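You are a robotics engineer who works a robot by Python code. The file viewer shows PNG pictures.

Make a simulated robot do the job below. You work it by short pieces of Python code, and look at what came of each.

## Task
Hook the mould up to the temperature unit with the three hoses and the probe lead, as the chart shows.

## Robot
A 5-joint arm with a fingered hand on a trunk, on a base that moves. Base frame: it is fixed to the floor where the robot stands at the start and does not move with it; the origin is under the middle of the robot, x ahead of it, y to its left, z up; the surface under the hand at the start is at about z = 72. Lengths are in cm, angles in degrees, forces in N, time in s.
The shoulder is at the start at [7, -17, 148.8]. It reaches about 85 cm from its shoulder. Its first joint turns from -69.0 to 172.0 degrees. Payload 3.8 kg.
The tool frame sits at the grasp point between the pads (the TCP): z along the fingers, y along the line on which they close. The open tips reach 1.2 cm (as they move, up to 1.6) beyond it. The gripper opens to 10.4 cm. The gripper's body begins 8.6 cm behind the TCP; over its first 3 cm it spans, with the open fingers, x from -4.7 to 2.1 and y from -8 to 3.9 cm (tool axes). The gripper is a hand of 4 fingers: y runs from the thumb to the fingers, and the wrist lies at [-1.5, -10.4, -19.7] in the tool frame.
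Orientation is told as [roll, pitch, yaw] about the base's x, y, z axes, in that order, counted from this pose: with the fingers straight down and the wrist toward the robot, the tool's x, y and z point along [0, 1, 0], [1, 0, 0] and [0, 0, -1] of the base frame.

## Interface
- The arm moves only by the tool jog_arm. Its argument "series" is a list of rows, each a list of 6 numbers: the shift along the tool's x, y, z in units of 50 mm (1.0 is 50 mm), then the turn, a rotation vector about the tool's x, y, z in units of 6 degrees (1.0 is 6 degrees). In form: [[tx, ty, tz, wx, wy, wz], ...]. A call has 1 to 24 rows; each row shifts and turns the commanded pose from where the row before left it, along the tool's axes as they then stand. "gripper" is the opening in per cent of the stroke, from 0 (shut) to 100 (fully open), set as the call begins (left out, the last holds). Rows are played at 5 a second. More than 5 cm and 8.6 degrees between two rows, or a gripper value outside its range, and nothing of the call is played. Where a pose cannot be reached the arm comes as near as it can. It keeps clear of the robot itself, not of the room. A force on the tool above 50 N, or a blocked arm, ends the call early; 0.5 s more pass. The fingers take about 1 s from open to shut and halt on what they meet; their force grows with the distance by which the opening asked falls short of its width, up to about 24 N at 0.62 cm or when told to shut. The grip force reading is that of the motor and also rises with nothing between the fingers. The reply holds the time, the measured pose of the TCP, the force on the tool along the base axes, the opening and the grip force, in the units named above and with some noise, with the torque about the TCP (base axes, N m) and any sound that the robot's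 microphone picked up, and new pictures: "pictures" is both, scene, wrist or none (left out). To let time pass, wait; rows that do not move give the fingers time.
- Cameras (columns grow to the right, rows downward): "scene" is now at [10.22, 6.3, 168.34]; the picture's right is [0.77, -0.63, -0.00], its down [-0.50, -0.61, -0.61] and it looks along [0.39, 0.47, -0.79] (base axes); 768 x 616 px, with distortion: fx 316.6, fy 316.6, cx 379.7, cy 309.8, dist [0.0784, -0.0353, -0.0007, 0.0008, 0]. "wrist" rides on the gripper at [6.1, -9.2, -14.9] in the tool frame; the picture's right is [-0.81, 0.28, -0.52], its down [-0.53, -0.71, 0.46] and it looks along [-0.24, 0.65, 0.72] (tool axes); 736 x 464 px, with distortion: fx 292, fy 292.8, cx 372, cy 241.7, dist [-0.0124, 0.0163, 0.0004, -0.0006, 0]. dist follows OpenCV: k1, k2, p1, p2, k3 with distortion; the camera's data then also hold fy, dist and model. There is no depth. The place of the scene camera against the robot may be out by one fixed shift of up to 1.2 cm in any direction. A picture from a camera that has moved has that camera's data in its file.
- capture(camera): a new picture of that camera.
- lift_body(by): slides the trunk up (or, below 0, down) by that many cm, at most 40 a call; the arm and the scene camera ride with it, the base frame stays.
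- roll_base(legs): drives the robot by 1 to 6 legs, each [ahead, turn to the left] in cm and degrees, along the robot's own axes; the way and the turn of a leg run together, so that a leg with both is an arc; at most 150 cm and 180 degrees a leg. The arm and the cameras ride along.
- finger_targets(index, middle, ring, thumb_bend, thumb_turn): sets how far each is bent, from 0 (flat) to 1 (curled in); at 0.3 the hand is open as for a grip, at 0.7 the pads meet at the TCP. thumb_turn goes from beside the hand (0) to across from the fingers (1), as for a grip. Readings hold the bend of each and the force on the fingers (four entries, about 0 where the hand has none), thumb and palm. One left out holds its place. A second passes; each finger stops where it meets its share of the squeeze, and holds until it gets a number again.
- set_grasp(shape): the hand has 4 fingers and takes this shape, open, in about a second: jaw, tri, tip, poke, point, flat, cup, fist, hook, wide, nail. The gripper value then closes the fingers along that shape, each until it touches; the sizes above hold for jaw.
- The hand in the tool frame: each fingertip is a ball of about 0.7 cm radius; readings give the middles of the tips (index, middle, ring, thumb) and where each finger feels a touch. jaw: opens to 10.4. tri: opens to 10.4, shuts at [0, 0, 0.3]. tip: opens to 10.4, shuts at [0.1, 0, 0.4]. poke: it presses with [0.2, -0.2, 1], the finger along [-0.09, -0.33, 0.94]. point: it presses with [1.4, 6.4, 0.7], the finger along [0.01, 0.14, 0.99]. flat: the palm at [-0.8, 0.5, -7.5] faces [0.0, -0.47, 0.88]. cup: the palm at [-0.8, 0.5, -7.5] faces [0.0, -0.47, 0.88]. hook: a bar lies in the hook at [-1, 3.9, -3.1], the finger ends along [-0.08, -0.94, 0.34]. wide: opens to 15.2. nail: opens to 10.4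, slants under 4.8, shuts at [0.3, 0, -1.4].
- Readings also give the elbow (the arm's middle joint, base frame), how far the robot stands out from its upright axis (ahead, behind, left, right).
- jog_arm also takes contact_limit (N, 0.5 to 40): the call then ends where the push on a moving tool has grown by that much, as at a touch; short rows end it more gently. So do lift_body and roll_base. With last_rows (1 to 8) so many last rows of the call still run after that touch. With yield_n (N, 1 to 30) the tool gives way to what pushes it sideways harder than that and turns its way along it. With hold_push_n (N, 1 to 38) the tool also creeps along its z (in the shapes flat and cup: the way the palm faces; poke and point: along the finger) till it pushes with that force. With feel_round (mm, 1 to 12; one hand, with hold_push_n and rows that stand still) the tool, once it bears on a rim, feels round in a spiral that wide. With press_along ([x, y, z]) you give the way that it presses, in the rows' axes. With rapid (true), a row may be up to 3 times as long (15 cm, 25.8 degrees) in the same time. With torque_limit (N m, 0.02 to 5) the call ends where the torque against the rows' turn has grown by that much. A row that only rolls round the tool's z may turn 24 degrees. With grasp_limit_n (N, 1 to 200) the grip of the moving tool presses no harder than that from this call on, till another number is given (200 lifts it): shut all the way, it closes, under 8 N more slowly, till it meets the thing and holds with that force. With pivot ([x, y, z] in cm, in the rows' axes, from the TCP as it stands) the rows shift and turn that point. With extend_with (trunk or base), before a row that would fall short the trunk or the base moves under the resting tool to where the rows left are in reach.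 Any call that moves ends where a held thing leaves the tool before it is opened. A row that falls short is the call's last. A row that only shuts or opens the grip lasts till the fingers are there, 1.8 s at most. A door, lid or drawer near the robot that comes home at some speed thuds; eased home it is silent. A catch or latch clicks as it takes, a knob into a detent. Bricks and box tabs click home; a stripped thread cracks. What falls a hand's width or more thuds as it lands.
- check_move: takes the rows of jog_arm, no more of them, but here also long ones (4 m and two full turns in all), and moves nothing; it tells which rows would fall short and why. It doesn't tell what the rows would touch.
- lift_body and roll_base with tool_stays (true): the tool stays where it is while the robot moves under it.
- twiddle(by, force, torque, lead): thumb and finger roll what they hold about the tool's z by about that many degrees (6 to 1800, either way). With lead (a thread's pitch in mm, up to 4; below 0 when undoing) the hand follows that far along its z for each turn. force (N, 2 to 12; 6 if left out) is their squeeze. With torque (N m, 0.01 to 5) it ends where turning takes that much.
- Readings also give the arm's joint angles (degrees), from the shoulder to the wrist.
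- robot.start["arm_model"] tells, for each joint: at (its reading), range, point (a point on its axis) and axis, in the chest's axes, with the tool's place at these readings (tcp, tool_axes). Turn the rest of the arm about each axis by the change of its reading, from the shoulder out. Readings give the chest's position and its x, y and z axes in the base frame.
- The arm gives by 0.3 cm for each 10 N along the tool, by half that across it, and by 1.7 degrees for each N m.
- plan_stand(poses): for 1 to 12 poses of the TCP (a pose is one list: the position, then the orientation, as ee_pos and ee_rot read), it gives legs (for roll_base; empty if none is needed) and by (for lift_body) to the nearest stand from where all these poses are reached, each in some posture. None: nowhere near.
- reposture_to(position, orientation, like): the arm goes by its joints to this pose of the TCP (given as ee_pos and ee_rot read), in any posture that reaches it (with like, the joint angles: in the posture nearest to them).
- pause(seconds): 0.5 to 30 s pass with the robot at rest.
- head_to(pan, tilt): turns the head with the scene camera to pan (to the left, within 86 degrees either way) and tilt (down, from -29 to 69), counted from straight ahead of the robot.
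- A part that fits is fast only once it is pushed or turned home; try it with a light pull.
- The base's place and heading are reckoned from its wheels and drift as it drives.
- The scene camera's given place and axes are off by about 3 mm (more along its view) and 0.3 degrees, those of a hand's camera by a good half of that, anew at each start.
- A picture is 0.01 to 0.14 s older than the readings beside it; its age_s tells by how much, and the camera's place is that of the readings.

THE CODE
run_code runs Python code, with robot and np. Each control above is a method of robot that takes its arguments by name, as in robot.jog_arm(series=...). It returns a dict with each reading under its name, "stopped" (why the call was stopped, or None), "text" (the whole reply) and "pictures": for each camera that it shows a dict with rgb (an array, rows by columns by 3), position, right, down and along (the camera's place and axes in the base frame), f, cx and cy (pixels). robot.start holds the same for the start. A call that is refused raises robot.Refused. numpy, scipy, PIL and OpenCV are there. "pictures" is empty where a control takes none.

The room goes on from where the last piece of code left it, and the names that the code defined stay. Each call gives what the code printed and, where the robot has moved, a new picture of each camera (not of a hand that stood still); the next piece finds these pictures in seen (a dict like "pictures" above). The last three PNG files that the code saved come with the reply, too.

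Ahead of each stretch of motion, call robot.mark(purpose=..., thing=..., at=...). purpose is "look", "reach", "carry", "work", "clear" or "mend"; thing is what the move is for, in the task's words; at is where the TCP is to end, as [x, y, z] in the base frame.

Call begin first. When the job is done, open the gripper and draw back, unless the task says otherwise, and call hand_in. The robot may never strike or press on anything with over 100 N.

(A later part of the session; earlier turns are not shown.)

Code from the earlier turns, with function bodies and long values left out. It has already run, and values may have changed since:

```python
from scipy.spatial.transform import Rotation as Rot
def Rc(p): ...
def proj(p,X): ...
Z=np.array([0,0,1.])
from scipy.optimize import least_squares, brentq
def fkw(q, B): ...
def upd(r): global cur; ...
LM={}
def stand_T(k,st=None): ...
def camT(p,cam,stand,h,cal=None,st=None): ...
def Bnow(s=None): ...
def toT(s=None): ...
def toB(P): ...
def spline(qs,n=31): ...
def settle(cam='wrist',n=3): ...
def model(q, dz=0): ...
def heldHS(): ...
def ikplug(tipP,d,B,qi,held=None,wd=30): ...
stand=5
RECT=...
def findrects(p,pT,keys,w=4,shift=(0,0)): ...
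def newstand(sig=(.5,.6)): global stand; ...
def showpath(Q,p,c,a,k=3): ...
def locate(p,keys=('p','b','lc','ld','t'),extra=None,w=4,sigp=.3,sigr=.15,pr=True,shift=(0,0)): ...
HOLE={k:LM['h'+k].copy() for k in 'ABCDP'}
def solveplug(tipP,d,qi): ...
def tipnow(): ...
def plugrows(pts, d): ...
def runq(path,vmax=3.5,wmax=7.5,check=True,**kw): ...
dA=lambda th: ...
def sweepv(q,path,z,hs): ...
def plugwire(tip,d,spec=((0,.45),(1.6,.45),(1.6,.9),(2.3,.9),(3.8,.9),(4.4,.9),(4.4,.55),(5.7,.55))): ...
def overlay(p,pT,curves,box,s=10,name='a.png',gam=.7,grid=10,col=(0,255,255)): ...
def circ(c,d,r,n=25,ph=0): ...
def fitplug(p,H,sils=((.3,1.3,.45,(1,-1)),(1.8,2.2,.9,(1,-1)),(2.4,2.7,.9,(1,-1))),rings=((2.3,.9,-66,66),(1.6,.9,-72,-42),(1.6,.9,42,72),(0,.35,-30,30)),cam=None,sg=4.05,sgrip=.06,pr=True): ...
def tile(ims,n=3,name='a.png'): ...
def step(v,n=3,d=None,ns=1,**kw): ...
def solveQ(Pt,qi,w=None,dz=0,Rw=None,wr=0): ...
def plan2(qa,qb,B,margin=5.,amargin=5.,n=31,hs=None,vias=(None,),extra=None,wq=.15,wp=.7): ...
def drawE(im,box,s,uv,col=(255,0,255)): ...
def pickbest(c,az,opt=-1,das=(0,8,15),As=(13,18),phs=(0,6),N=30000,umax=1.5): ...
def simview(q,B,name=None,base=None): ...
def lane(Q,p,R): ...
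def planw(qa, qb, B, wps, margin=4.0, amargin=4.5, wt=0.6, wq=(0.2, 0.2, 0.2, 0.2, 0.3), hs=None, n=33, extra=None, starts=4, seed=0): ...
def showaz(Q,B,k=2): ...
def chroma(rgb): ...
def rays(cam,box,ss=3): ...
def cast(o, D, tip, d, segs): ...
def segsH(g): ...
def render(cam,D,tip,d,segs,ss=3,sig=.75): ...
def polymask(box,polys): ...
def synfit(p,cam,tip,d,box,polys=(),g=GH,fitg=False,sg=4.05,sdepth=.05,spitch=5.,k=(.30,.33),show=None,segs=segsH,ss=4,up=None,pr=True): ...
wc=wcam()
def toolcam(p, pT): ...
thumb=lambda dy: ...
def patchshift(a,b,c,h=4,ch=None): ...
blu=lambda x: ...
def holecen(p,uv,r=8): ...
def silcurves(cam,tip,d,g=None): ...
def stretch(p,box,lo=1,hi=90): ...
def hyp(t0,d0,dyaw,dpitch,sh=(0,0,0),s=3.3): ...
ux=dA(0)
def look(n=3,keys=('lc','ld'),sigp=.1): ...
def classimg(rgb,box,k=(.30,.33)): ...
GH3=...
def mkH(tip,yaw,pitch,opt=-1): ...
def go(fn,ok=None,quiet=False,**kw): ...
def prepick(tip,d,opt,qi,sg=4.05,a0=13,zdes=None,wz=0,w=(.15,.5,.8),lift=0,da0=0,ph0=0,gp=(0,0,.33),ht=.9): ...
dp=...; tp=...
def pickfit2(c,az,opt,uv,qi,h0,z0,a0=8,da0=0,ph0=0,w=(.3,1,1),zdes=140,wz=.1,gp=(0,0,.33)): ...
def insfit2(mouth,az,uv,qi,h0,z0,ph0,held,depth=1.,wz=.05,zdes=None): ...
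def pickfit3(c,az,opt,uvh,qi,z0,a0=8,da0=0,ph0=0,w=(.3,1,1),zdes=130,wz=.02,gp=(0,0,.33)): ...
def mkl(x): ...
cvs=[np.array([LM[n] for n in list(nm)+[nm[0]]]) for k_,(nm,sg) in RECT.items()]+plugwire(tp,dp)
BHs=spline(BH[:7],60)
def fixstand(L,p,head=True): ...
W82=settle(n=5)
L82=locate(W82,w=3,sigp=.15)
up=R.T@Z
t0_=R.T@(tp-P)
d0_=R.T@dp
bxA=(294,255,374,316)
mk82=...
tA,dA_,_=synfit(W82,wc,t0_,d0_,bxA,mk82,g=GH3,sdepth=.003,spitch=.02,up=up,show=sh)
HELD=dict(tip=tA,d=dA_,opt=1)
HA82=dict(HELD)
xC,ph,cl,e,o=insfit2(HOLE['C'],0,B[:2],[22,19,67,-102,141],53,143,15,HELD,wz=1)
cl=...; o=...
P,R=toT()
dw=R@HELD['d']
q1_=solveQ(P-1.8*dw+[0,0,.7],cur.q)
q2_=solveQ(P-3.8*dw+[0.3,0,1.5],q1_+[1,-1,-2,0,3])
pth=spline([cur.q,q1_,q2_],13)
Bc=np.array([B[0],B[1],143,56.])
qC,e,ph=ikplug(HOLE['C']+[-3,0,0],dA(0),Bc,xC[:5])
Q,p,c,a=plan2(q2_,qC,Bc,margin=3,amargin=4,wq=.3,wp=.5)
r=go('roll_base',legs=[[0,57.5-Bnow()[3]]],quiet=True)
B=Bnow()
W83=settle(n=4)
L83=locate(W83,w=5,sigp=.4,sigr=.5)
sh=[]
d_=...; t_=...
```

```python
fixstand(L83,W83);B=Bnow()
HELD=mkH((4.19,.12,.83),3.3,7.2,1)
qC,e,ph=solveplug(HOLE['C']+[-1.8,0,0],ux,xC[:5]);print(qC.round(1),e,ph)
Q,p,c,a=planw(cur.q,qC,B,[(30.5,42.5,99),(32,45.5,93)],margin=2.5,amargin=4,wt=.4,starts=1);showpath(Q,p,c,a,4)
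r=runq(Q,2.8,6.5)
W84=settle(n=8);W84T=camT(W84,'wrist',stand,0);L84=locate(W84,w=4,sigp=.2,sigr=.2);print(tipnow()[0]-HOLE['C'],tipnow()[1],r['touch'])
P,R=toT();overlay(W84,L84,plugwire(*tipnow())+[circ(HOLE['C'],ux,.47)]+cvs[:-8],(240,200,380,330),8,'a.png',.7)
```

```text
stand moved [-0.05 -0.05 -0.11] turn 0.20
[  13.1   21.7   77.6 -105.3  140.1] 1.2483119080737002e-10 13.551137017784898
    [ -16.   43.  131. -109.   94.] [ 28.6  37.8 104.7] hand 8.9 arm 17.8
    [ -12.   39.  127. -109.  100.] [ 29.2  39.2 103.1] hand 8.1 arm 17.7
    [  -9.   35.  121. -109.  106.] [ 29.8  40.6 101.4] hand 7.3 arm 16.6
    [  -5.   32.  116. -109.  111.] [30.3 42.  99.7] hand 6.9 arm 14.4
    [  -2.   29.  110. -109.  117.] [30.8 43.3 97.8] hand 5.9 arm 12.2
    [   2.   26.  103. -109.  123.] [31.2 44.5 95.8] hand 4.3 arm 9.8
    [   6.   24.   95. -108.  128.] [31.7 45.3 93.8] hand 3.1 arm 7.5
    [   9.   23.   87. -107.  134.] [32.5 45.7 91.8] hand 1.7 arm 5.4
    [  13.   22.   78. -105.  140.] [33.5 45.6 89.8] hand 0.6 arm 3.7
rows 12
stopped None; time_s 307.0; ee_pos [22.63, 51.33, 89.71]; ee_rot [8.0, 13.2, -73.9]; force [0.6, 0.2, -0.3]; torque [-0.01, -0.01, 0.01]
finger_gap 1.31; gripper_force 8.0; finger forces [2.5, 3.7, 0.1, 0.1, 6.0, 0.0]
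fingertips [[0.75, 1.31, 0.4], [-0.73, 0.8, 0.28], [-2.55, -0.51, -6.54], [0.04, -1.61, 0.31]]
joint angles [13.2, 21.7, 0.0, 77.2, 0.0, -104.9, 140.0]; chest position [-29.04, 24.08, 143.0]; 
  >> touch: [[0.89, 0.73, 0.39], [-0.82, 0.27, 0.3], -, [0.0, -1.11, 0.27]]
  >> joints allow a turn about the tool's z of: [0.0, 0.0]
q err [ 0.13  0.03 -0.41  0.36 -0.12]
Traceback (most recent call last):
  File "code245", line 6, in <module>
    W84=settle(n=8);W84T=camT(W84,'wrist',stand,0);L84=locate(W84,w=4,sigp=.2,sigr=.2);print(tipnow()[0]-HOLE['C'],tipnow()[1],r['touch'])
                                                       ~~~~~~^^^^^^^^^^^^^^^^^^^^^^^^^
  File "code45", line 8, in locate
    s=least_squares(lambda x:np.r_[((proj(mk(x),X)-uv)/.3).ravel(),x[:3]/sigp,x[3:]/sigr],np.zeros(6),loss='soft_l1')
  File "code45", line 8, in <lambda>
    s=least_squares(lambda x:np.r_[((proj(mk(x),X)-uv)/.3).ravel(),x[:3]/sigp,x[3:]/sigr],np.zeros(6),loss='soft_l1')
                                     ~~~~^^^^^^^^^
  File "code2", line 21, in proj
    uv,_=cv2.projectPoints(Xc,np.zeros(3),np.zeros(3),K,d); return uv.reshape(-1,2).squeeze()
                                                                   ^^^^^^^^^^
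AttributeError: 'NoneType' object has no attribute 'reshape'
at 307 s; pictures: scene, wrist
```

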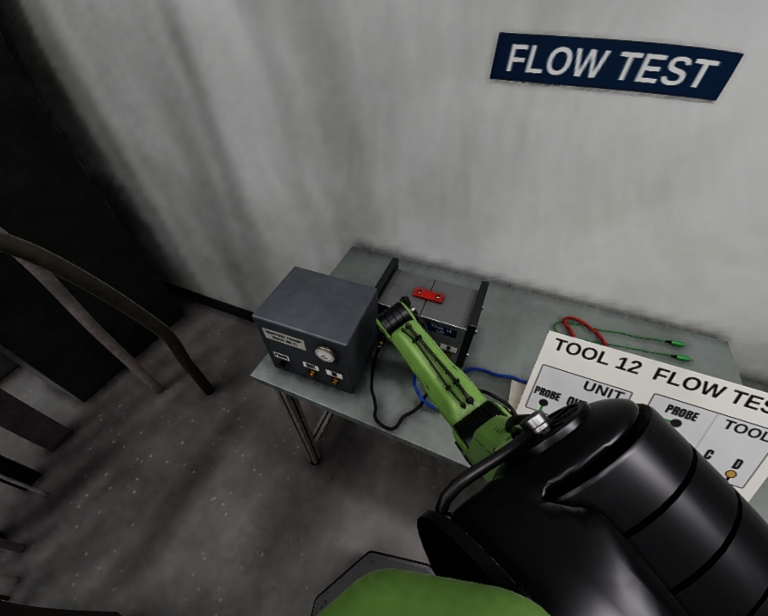

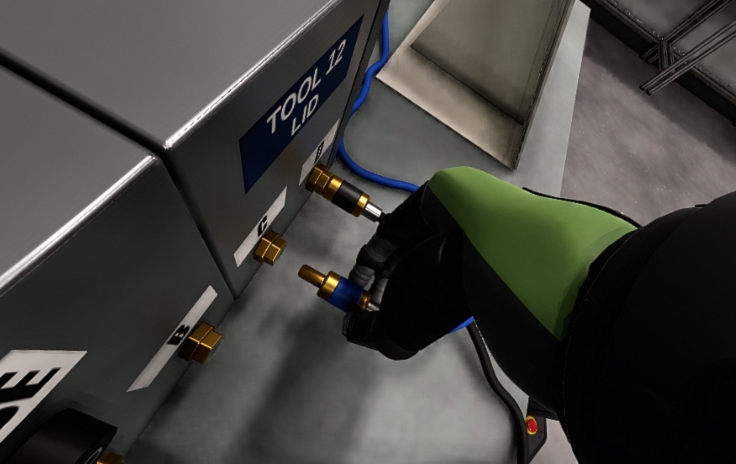

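```python
RC_=[np.array([LM[n] for n in list(nm)+[nm[0]]]) for k_,(nm,sg) in RECT.items()]
print(RECT)
overlay(W84,W84T,plugwire(*tipnow())+[circ(HOLE['C'],ux,.75)]+RC_,(110,0,390,400),4,'a.png',.7,20)
```

```text
{'p': (['pTL', 'pTR', 'pBR', 'pBL'], 1), 'b': (['bTL', 'bTR', 'bBR', 'bBL'], 1), 'lc': (['lcTL', 'lcTR', 'lcBR', 'lcBL'], 1), 'ld': (['ldTL', 'ldTR', 'ldBR', 'ldBL'], 1), 't': (['tTL', 'tTR', 'tBR', 'tBL'], -1)}
at 307 s; pictures: a.png
```

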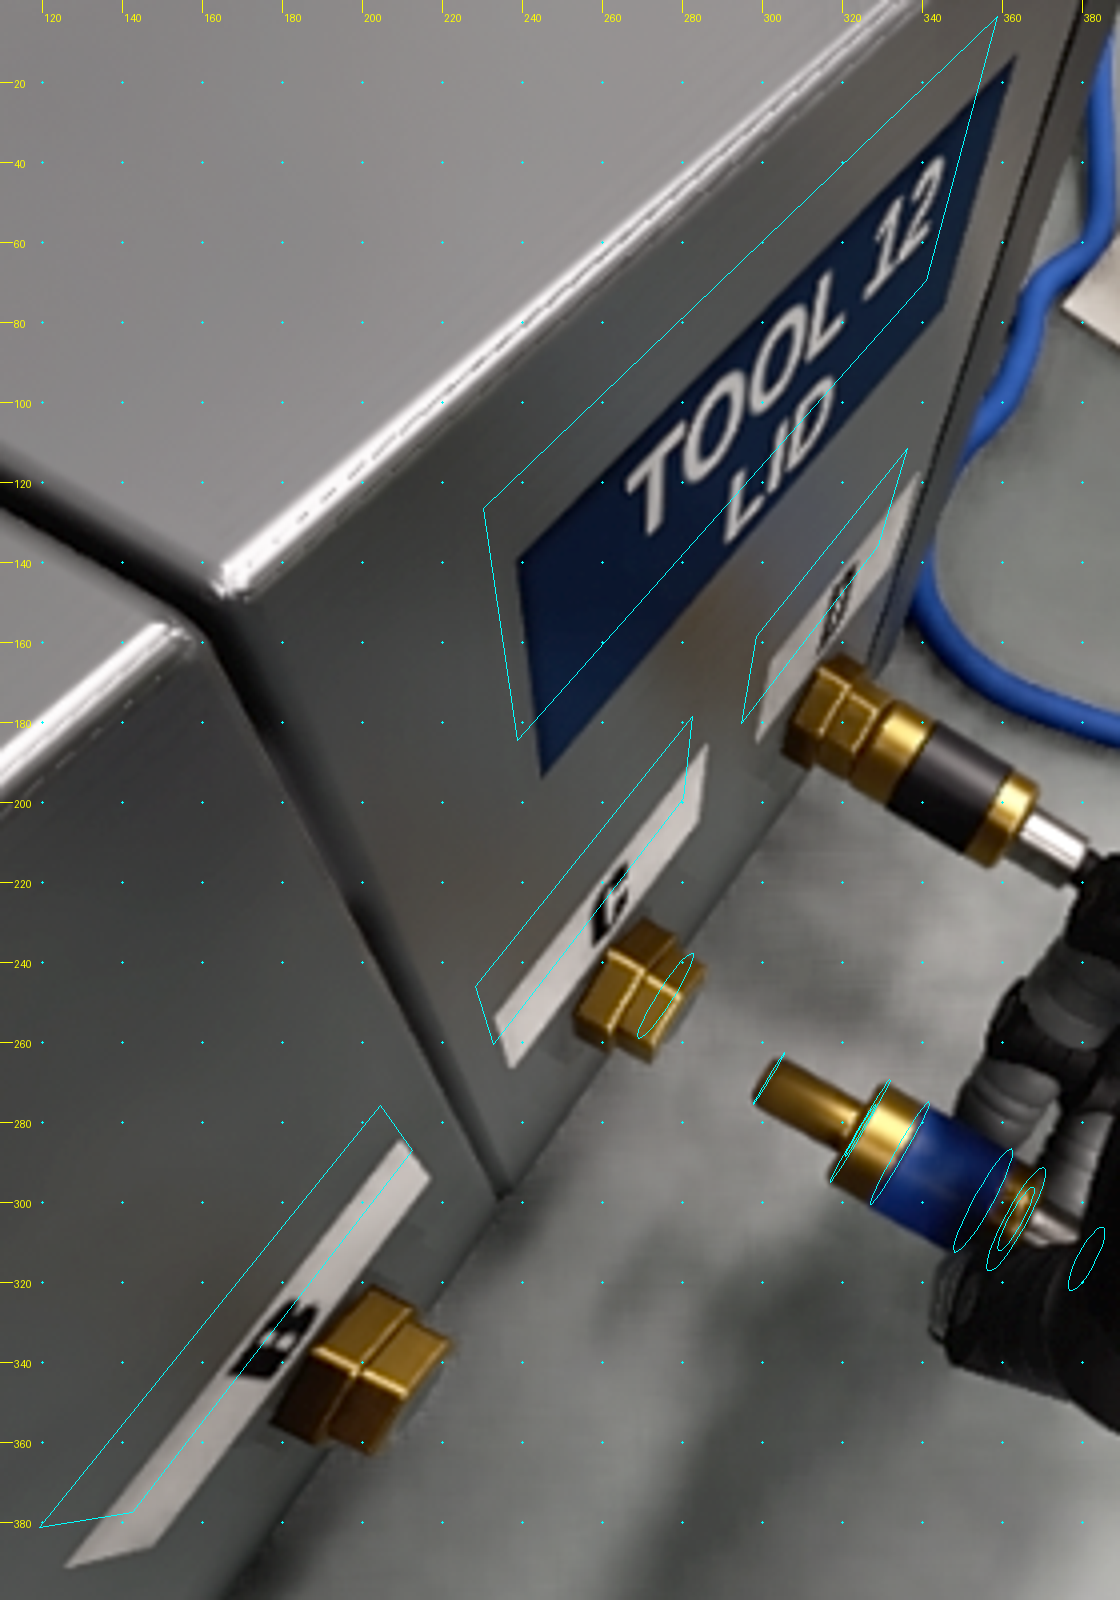

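```python
def pnp(pT,o,sigp,sigr,lm=None,x0=None):
    lm=lm or LM;R0=Rc(pT);o0=pT['position']
    def mk(x):
        q=dict(pT);R=Rot.from_rotvec(np.radians(x[3:])).as_matrix()@R0;q.update(position=o0+x[:3],right=R[:,0],down=R[:,1],along=R[:,2]);return q
    X=np.array([lm[k] for k in o]);uv=np.array(list(o.values()))
    s=least_squares(lambda x:np.r_[((proj(mk(x),X)-uv)/.3).ravel(),x[:3]/sigp,x[3:]/sigr],np.zeros(6) if x0 is None else x0,loss='soft_l1')
    return mk(s.x),s.x,np.sqrt(((proj(mk(s.x),X)-uv)**2).mean())
def locate2(p,keys=('p','b','lc','ld','t'),man=None,init=None,extra=None,sigp=.4,sigr=.3,w=3,pr=True):
    pT=camT(p,'wrist',stand,0);q=pT;x=None
    if man: q,x,_=pnp(pT,man,1,.2)
    for ww in(w,2):
        o=findrects(p,q,keys,ww);o.update(extra or {});q,x,rms=pnp(pT,o,sigp,sigr,x0=x)
    R=Rc(q)@Rc(wc).T;P=q['position']-R@wc['position'];q['P']=P;q['R']=R;q['obs']=o
    if pr: print('locate',len(o),'shift',x.round(2),'rms %.2f'%rms,'TCP',P.round(2))
    Rs,t=stand_T(stand);cur.P=Rs.T@(P-t);cur.R=Rs.T@R;return q
L84=locate2(W84,man={'tTL':(238.5,140),'tTR':(363.5,13.5),'tBL':(245,194),'lcBL':(237.5,266),'lcTR':(286,185.5),'bTL':(126,391)})
fixstand(L84,W84)
mkA=[[(340,308),(374,305),(374,316),(340,316)],[(366,250),(374,250),(374,316),(366,316)]];bxA=(290,250,374,316)
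def fitA(W,sp=4,show=None,extra=(),H=None):
    H=H or HELD;t_,d_,_=synfit(W,wc,H['tip'],H['d'],bxA,mkA+list(extra),g=GH3,show=show,spitch=sp,sdepth=.05);print('   yaw %.1f pitch %.1f'%(np.degrees(np.arcsin(d_[1])),np.degrees(np.arctan2(d_[2],d_[0]))));return dict(tip=t_,d=d_,opt=1)
print('table ref');_=fitA(W82,30,extra=mk82,H=HA82);_=fitplug(W82,HA82,sils=((.2,.5,.45,(1,-1)),(1.8,2.2,.87,(1,)),(2.5,3.2,.92,(1,-1))),rings=((2.3,.9,-60,60),(3.9,.9,-30,60),(0,.35,-30,30)),sg=4.2)
print('now');sh=[];H1=fitA(W84,30,sh);H2=fitplug(W84,HELD,sils=((.3,1.4,.45,(1,-1)),(1.8,2.2,.87,(1,-1)),(2.5,3.2,.92,(1,-1))),rings=((2.3,.9,-60,60),(3.9,.9,-30,60),(1.6,.87,-72,-42),(1.6,.87,42,72),(0,.35,-30,30)),sg=4.2)
print(tipnow()[0]-HOLE['C'],tipnow()[1])
i1=overlay(W84,L84,plugwire(*tipnow())+[circ(HOLE['C'],ux,.75),np.array([HOLE['C'],HOLE['C']-[6,0,0]])]+RC_,(225,180,385,325),8,'a.png',.7,10)
```

```text
locate 16 shift [ 0.37 -0.19  0.05  0.03  0.03 -0.07] rms 0.49 TCP [33.92 45.63 89.72]
stand moved [ 0.34 -0.11  0.05] turn -0.07
table ref
x [ 0.04  0.01 -0.03 -0.39 -3.75] +- [0.01 0.01 0.02 0.24 0.55] g  cost 440 tip [4.23 0.24 0.68] d [0.99 0.09 0.08]
   yaw 5.3 pitch 4.8
axial -0.00 side 0.01 depth -0.00 yaw 0.1 pitch(away) 0.3 +-1.2 [ 0.01 -0.01  0.01] rms 0.43 tip [4.14 0.37 0.96] d [0.98 0.12 0.15]
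now
x [ 0.05  0.04  0.01 -0.28  1.25] +- [0.01 0.01 0.02 0.18 0.45] g  cost 605 tip [4.23 0.15 0.93] d [0.99 0.07 0.14]
   yaw 4.2 pitch 8.2
axial 0.05 side 0.04 depth 0.00 yaw 0.0 pitch(away) 4.7 +-1.2 [ 0.06  0.04 -0.04  0.   -0.06] rms 0.20 tip [4.17 0.26 1.15] d [0.98 0.1  0.2 ]
[-1.6   0.12 -0.05] [ 1.  0. -0.]
at 307 s; pictures: a.png
```

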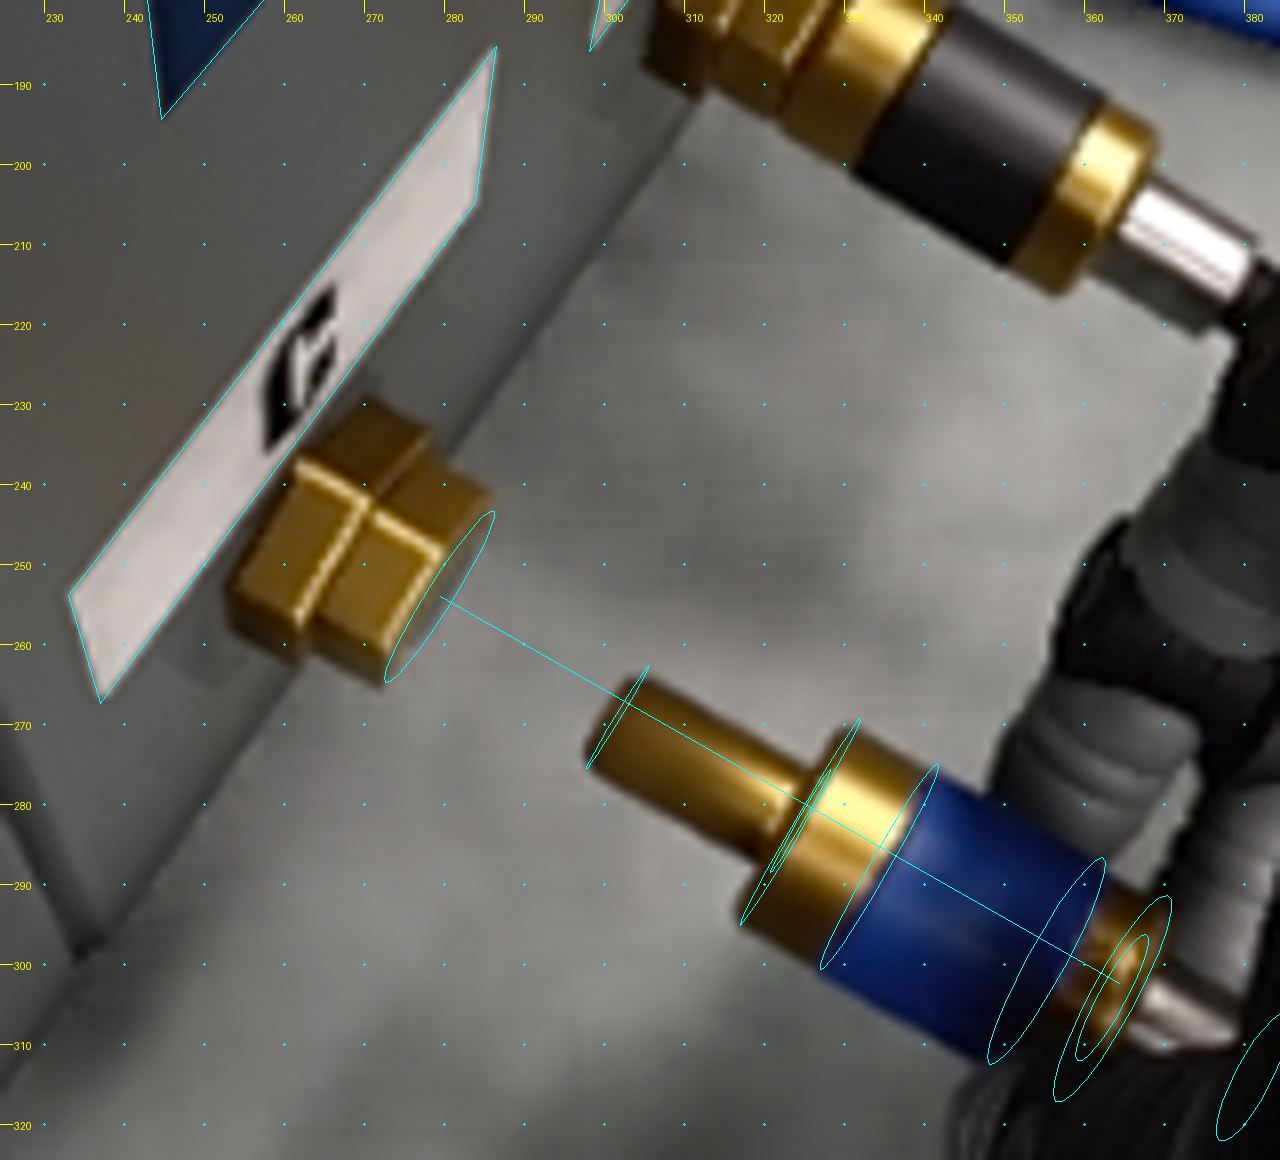

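```python
HELD=mkH((4.19,.22,1.06),5.2,10.2,1);H=HOLE['C']+[0,-.02,0];SOCK=H.copy()
t0_,d0_=tipnow();print(t0_-H,d0_)
rows,qs=plugrows([H+[x,0,0] for x in(-1.2,-.7,-.3)],ux);print(qs[-1].round(1))
robot.mark(purpose='work',thing='blue hose, plug into port C',at=toB(toT()[0]+[3.2,0,0]).round(1).tolist())
r=go('jog_arm',series=rows+[[0]*6],quiet=True,gripper=0,grasp_limit_n=12)
SILA=dict(sils=((.3,1.4,.45,(1,-1)),(1.8,2.2,.87,(1,-1)),(2.5,3.2,.92,(1,-1))),rings=((2.3,.9,-60,60),(3.9,.9,-30,60),(1.6,.87,-72,-42),(1.6,.87,42,72)),sg=4.2)
def lookA(n=5,keys=('b','lc','ld','t'),fit=True,box=(260,225,385,325),name='a.png',sil=None):
    W=settle(n=n);L=locate2(W,keys,sigp=.15,sigr=.15,w=4,pr=False);fixstand(L,W,False);t,d=tipnow();print('  seen: tip',(t-SOCK).round(2),'d',d.round(3),'n',len(L['obs']))
    if fit: fitplug(W,HELD,**(sil or SILA))
    overlay(W,L,plugwire(t,d)+[np.array([SOCK,SOCK-6*ux])],box,9,name,.7,10);return W,L
Pref,Rref=toT();W85,L85=lookA();print(r['touch'],r['mean force'] if 'mean force' in r else '')
```

```text
[-1.57  0.09 -0.3 ] [ 1.   -0.02 -0.06]
[  11.4   22.8   78.9 -101.   140.8]
stand moved [-0.01  0.27  0.08] turn 0.00
  seen: tip [-0.4   0.    0.13] d [ 1. -0.  0.] n 16
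axial -0.03 side -0.01 depth 0.01 yaw 0.3 pitch(away) 1.1 +-1.2 [ 0.04  0.   -0.08  0.  ] rms 0.27 tip [4.14 0.24 1.13] d [0.98 0.1  0.2 ]
[[0.95, 0.76, 0.46], [-0.8, 0.31, 0.34], None, [0.0, -1.07, 0.28]]
at 308 s; pictures: scene, wrist, a.png
```

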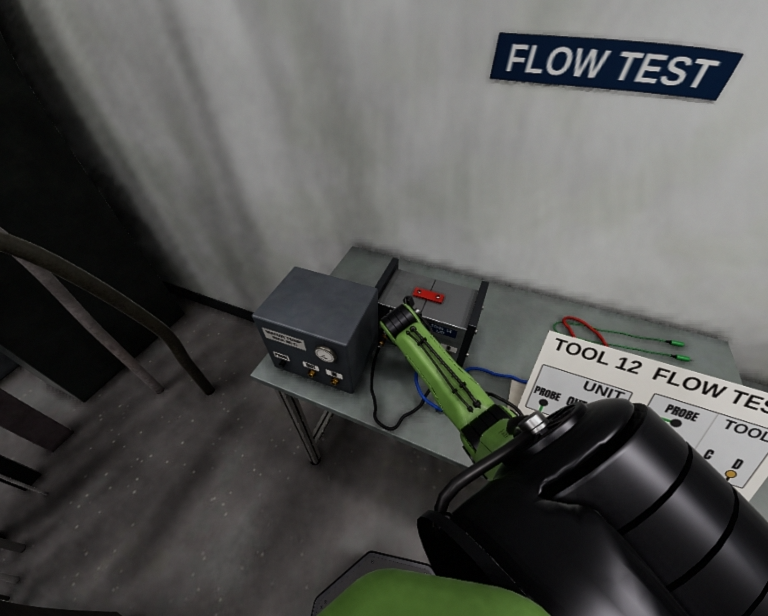

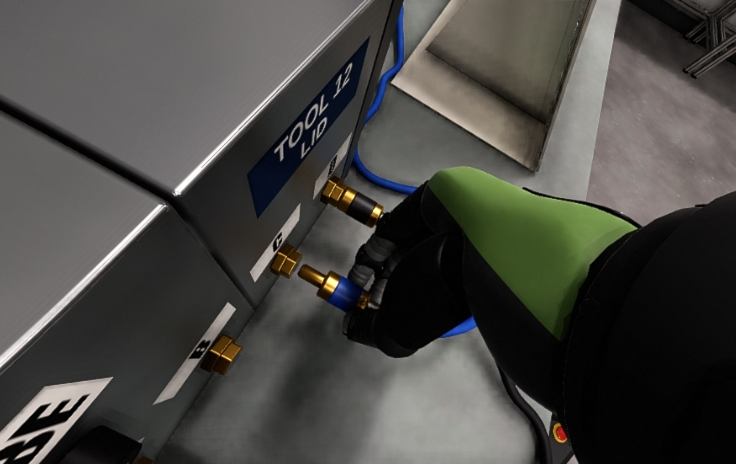

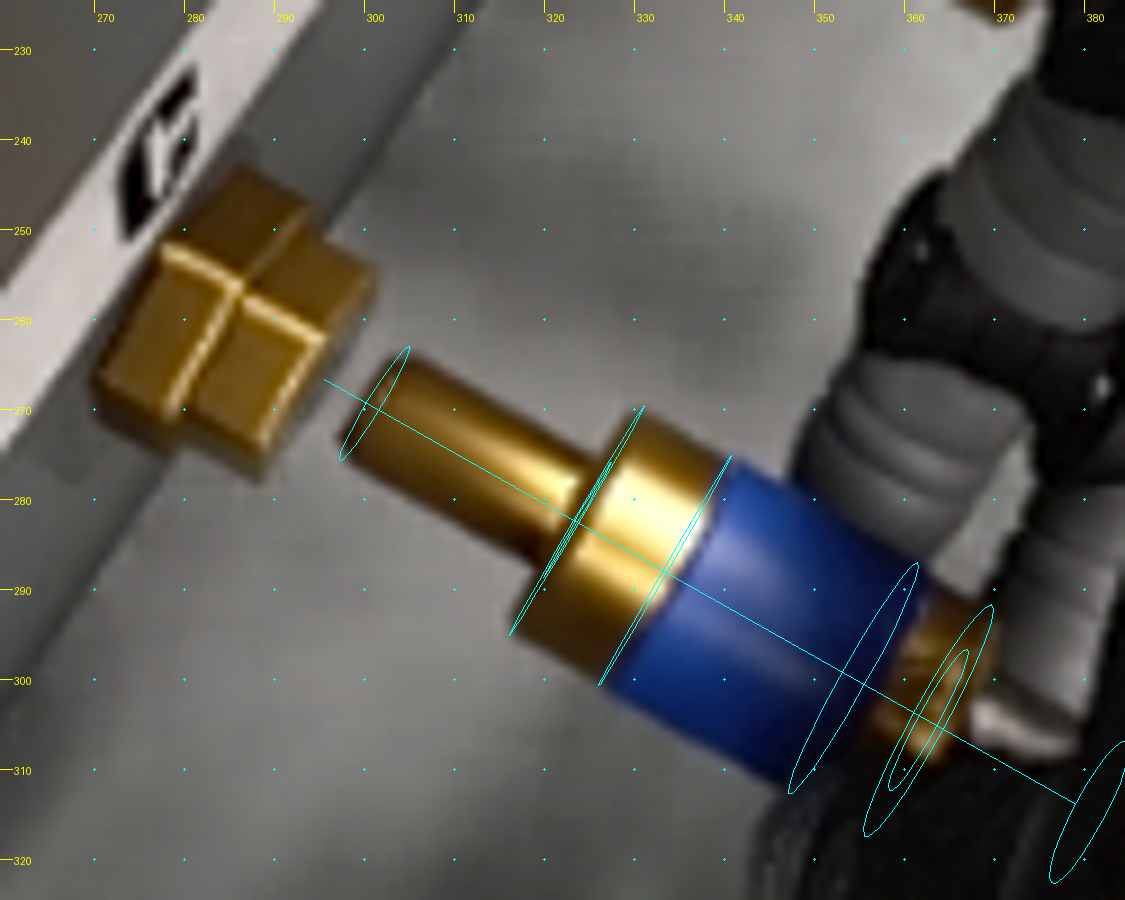

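```python
F,M=step([.55,0,-.06],3);W86,L86=lookA(4,fit=False)
```

```text
F [-0.2 -0.4 -0.2] M [0.05 0.01 0.03] dTCP [ 0.52  0.26 -0.3 ] rot [-0.1 -0.   0.1] 
   tips [[0.94, 1.18, 0.35], [-0.91, 0.83, 0.28], [0.04, -1.61, 0.31]] ff [ 5.4  6.5  0.   0.  12.   0. ] touch [[0.89, 0.82, 0.38], [-0.87, 0.31, 0.34], None, [-0.02, -1.11, 0.28]]
stand moved [-0.02 -0.05  0.07] turn 0.00
  seen: tip [ 0.1  -0.03  0.03] d [ 1. -0.  0.] n 16
at 309 s; pictures: scene, wrist, a.png
```

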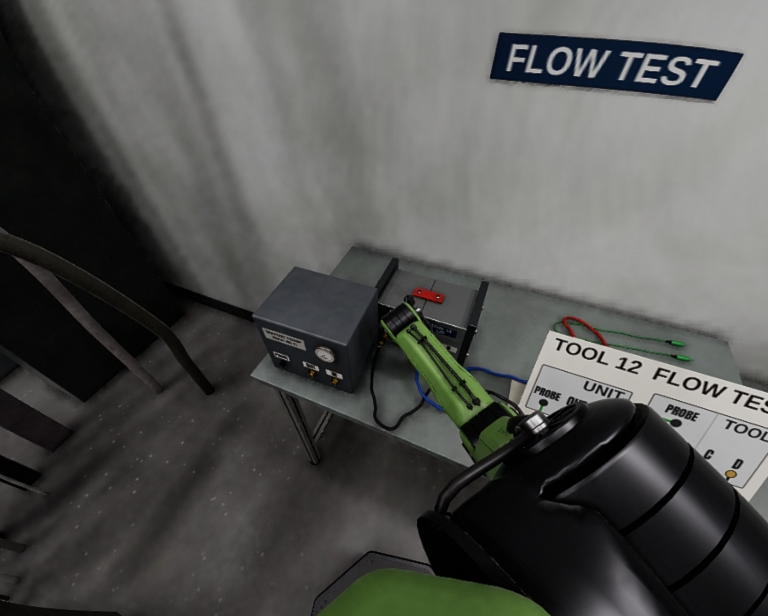

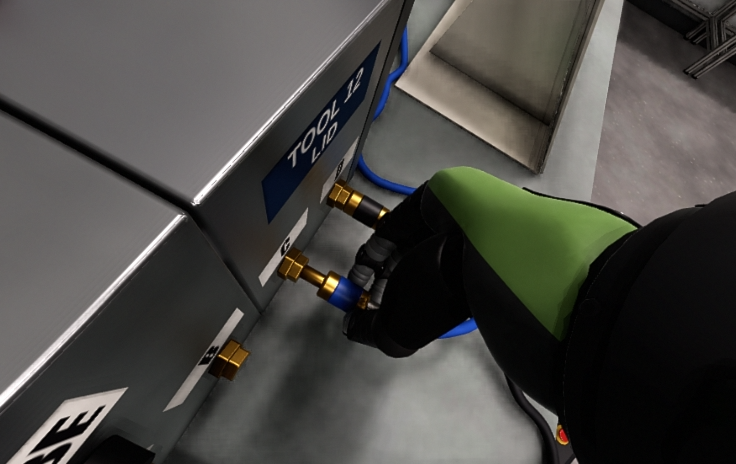

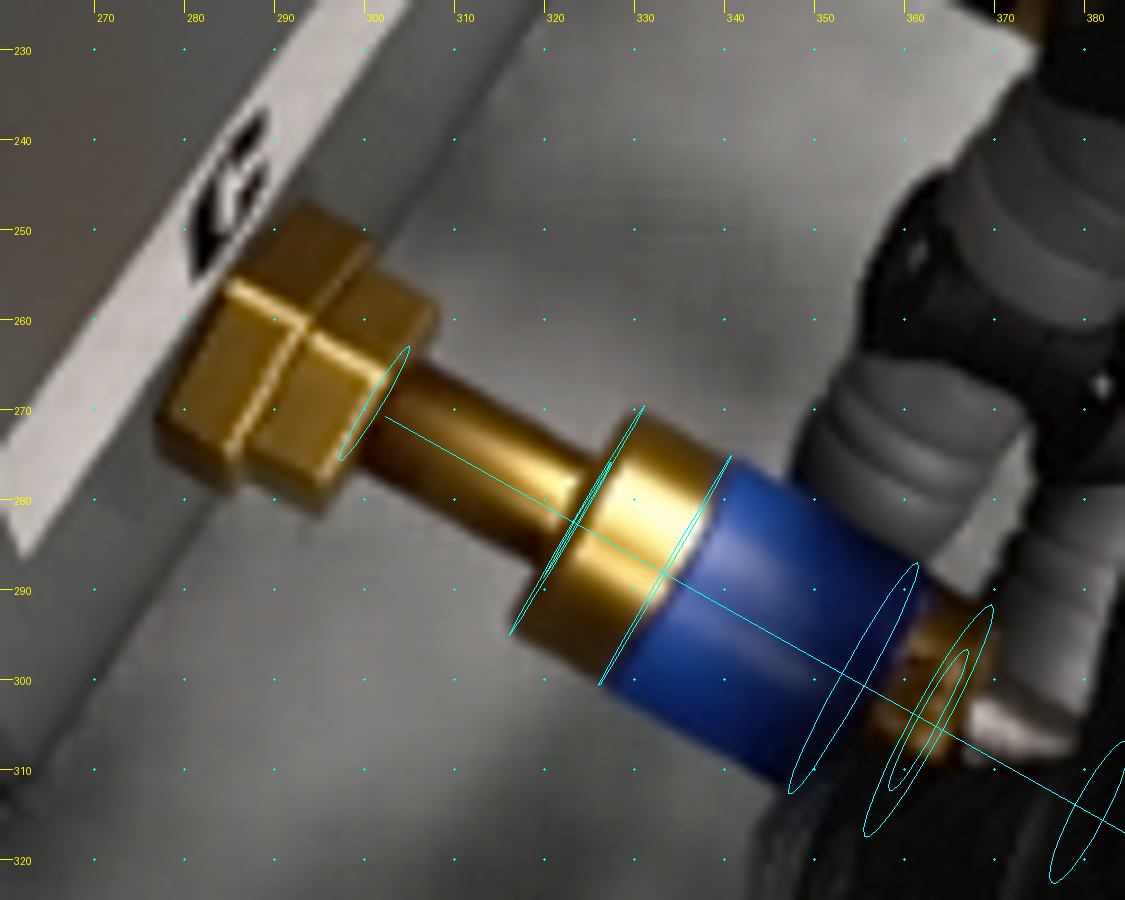

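```python
Pref,Rref=toT()
F,M=step([.32,0,0],2);W87,L87=lookA(4,fit=True,sil=dict(SILA,sils=((.8,1.4,.45,(1,-1)),)+SILA['sils'][1:]))
```

```text
F [-3.2 -0.1 -0.8] M [ 0.02 -0.05 -0.01] dTCP [ 0.21 -0.1  -0.1 ] rot [-0.3  0.1 -0.1] 
   tips [[0.94, 1.18, 0.35], [-0.83, 0.86, 0.37], [0.04, -1.61, 0.31]] ff [ 5.5  6.9  0.   0.1 12.2  0. ] touch [[0.96, 0.81, 0.39], [-0.78, 0.3, 0.35], None, [-0.08, -1.18, 0.26]]
stand moved [-0.01 -0.03 -0.04] turn 0.00
  seen: tip [ 0.39 -0.06 -0.02] d [ 1. -0.  0.] n 16
axial -0.08 side -0.01 depth 0.01 yaw 1.0 pitch(away) 0.0 +-1.4 [ 0.03  0.01 -0.1   0.  ] rms 0.27 tip [4.11 0.16 1.08] d [0.98 0.07 0.18]
at 311 s; pictures: scene, wrist, a.png
```

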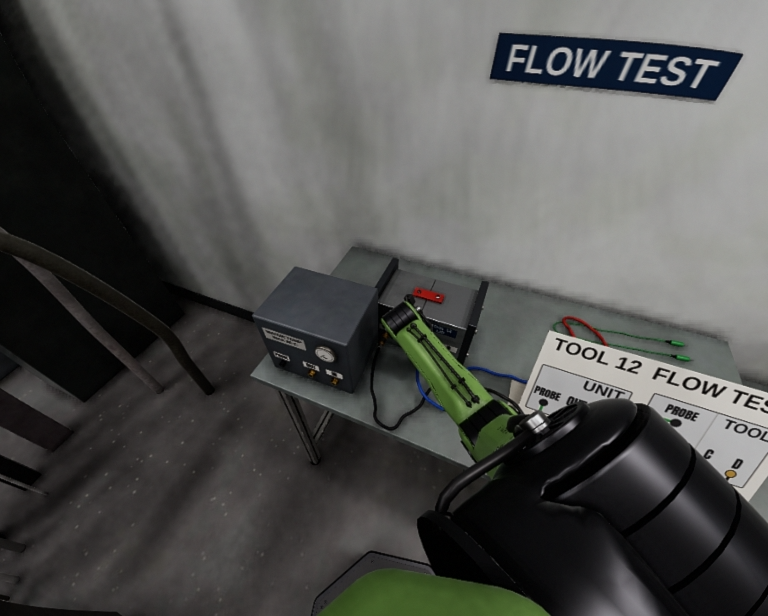

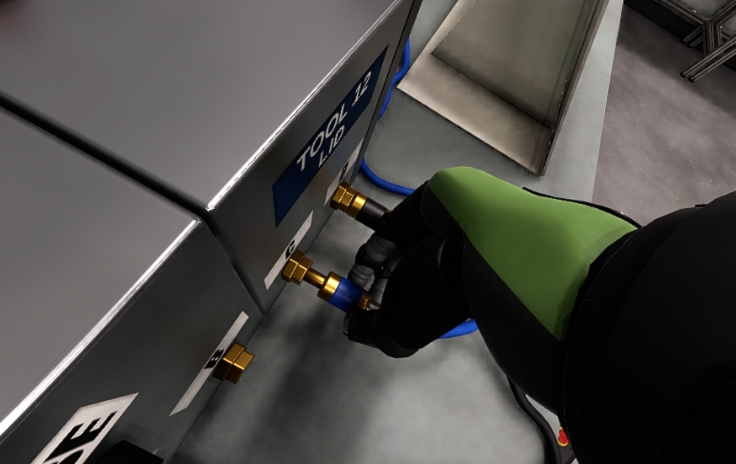

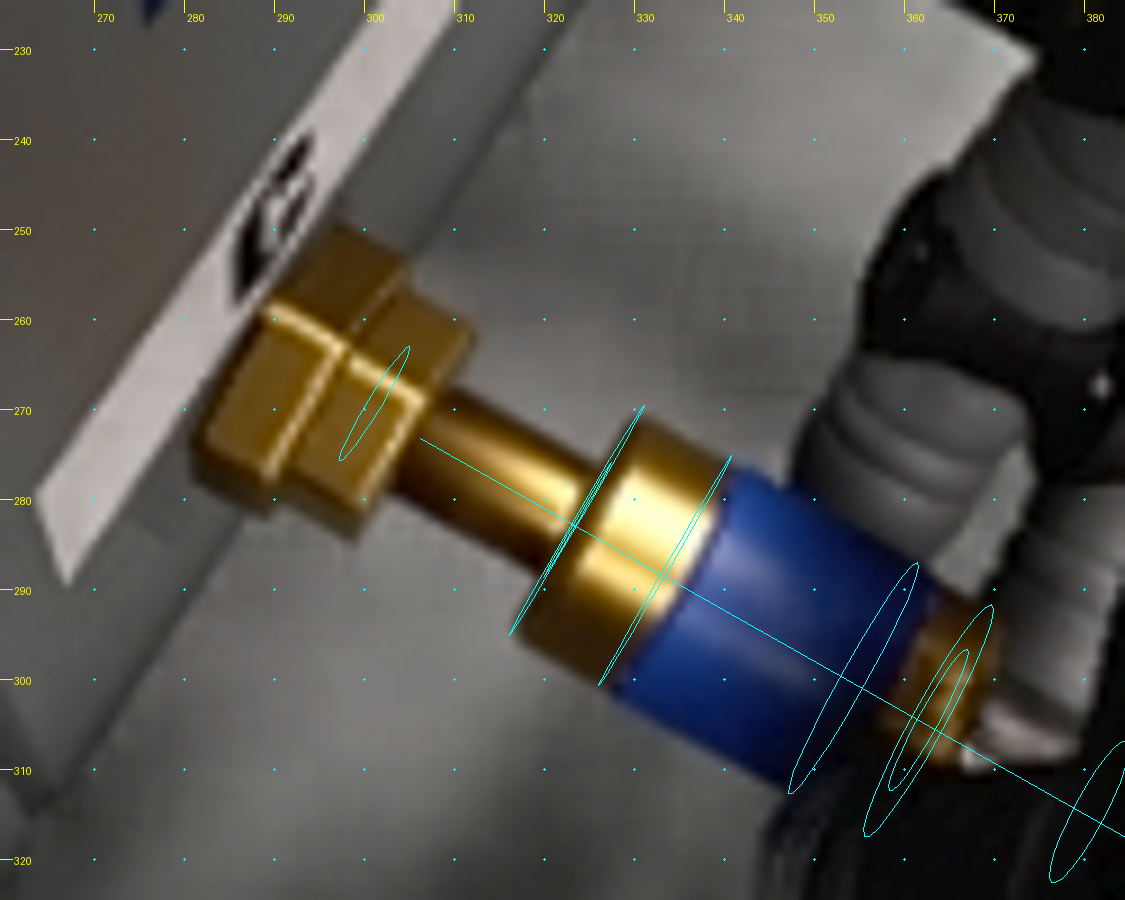

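```python
F,M=step([.7,.07,0],3,gripper=0,grasp_limit_n=14);W88,L88=lookA(3,fit=True,sil=dict(SILA,sils=((1.2,1.4,.45,(1,-1)),)+SILA['sils'][1:]))
```

```text
F [-5.3 -0.8 -0.2] M [ 0.02 -0.01 -0.05] dTCP [ 0.77 -0.01  0.01] rot [-0.5  0.1 -0.1] 
   tips [[0.72, 1.21, 0.44], [-0.94, 0.88, 0.36], [-0.08, -1.53, 0.35]] ff [ 6.8  7.7  0.   0.  13.4  0. ] touch [[0.81, 0.8, 0.44], [-0.8, 0.41, 0.41], None, [-0.03, -1.02, 0.31]]
stand moved [ 0.01 -0.02  0.01] turn 0.00
  seen: tip [ 0.9  -0.06  0.02] d [ 1. -0. -0.] n 16
axial -0.18 side -0.01 depth 0.00 yaw 1.3 pitch(away) 1.7 +-1.4 [ 0.03  0.01 -0.11  0.  ] rms 0.28 tip [3.99 0.19 1.17] d [0.97 0.09 0.21]
at 312 s; pictures: scene, wrist, a.png
```

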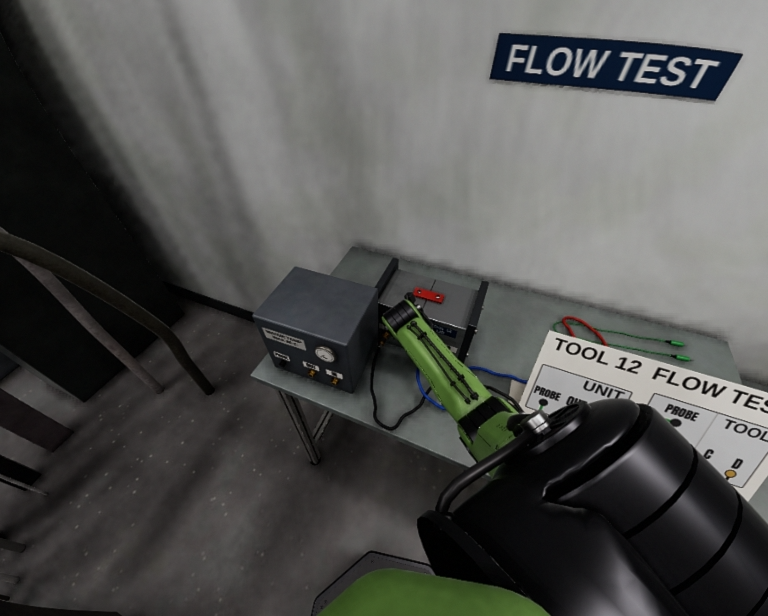

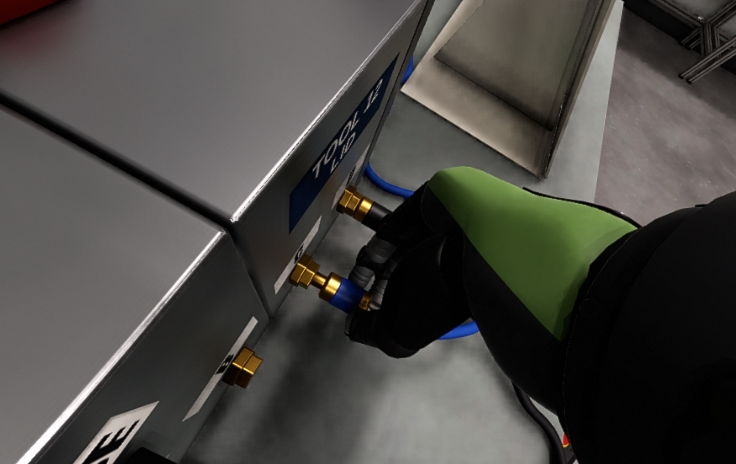

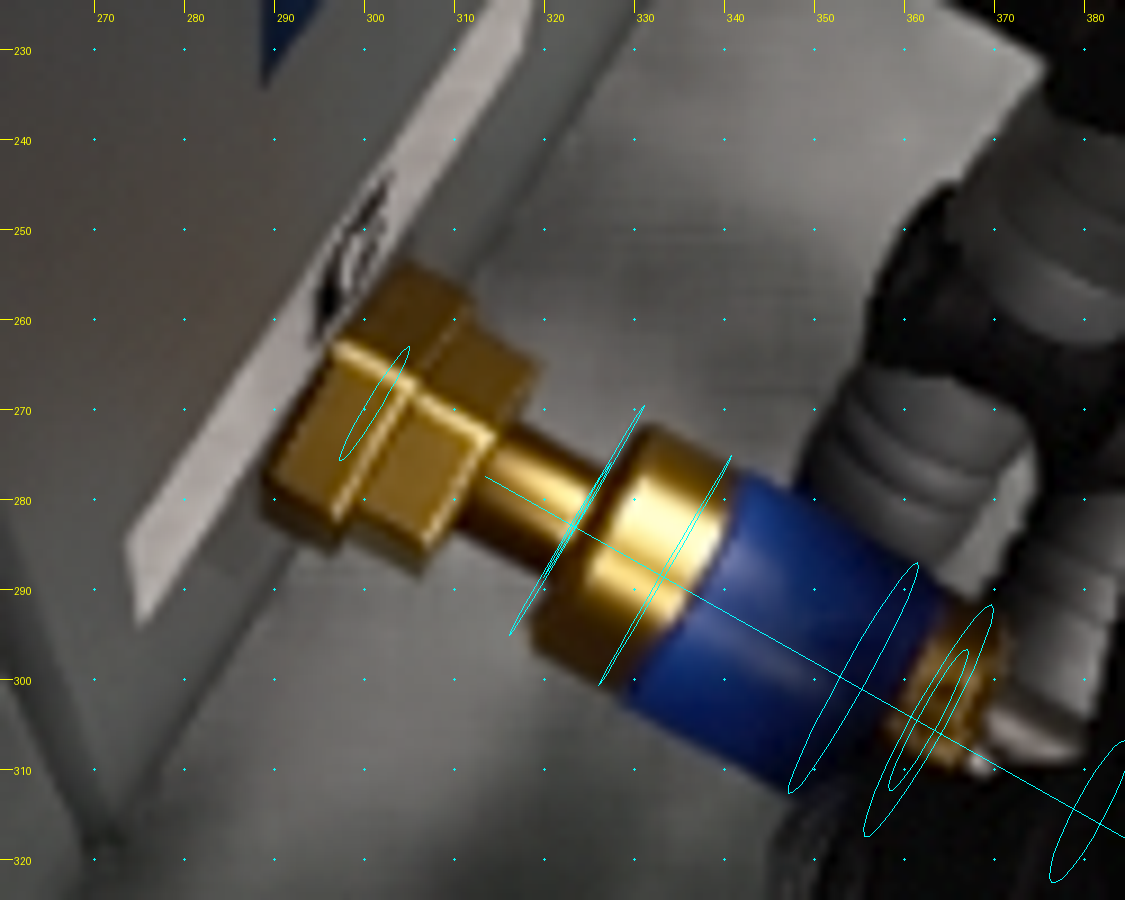

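```python
F,M=step([.9,.08,0],3)
W89,L89=lookA(2,fit=False)
```

```text
F [-15.7  -2.8   1.4] M [ 0.01  0.08 -0.01] dTCP [ 1.02  0.02 -0.04] rot [-0.9  0.5 -0.2] 
   tips [[0.72, 1.21, 0.44], [-0.96, 0.71, 0.39], [-0.32, -1.62, 0.31]] ff [ 7.6 10.8  0.   0.  14.3  0. ] touch [[0.8, 0.76, 0.36], [-0.74, 0.43, 0.4], None, [-0.29, -1.1, 0.26]]
stand moved [-0.19  0.09  0.04] turn 0.00
  seen: tip [ 1.33 -0.02 -0.05] d [ 1.   -0.01 -0.01] n 16
at 314 s; pictures: scene, wrist, a.png
```

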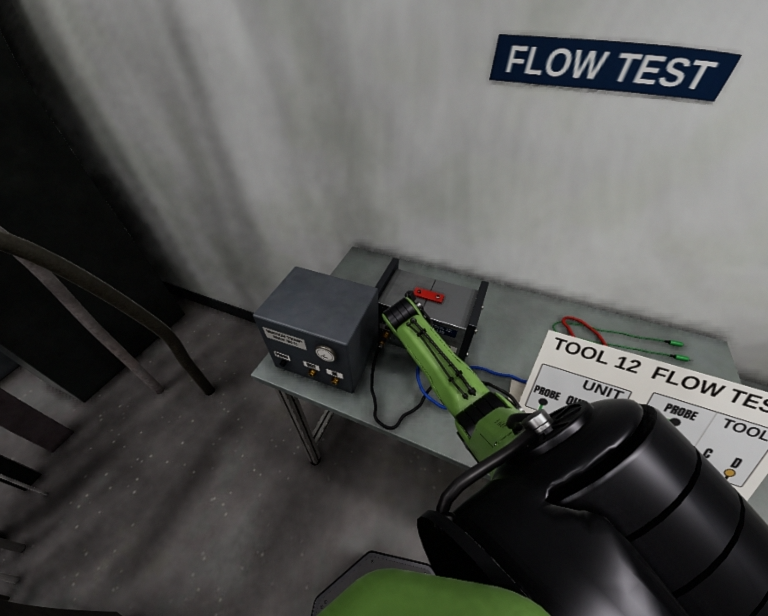

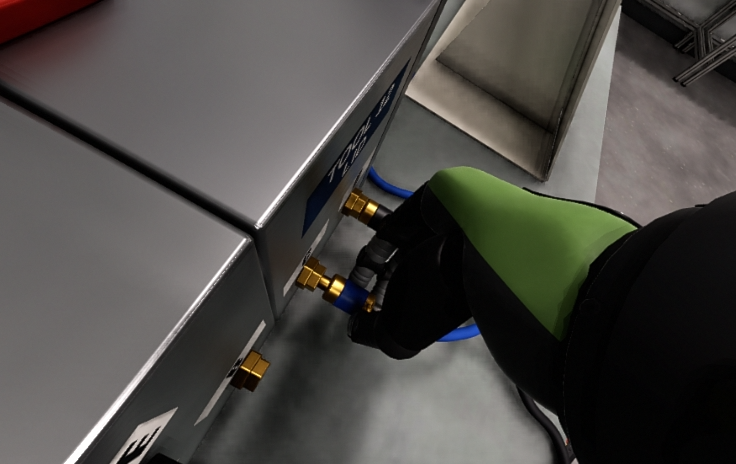

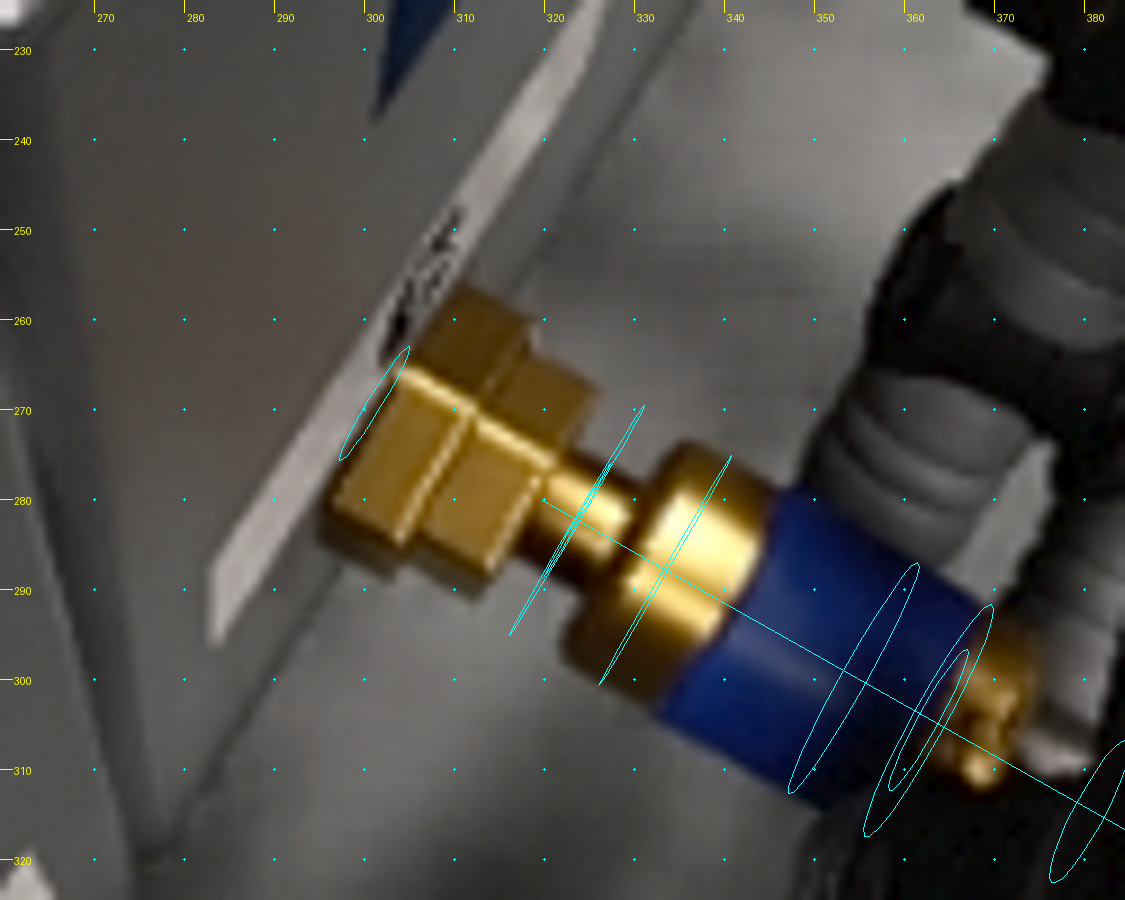

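```python
F,M=step([.5,.03,.08],2)
W90,L90=lookA(2,fit=False)
```

```text
F [-20.2  -2.5   0.3] M [-0.    0.1  -0.02] dTCP [ 1.19  0.12 -0.16] rot [-1.1  0.7 -0.2] 
   tips [[0.72, 1.21, 0.44], [-0.96, 0.71, 0.39], [-0.36, -1.7, 0.28]] ff [ 7.7 14.4  0.   0.1 14.7  0. ] touch [[0.78, 0.82, 0.52], [-0.78, 0.52, 0.42], None, [-0.4, -1.09, 0.34]]
stand moved [ 0.22 -0.04  0.12] turn 0.00
  seen: tip [ 1.55 -0.04  0.15] d [ 1.   -0.01 -0.01] n 2
at 315 s; pictures: scene, wrist, a.png
```

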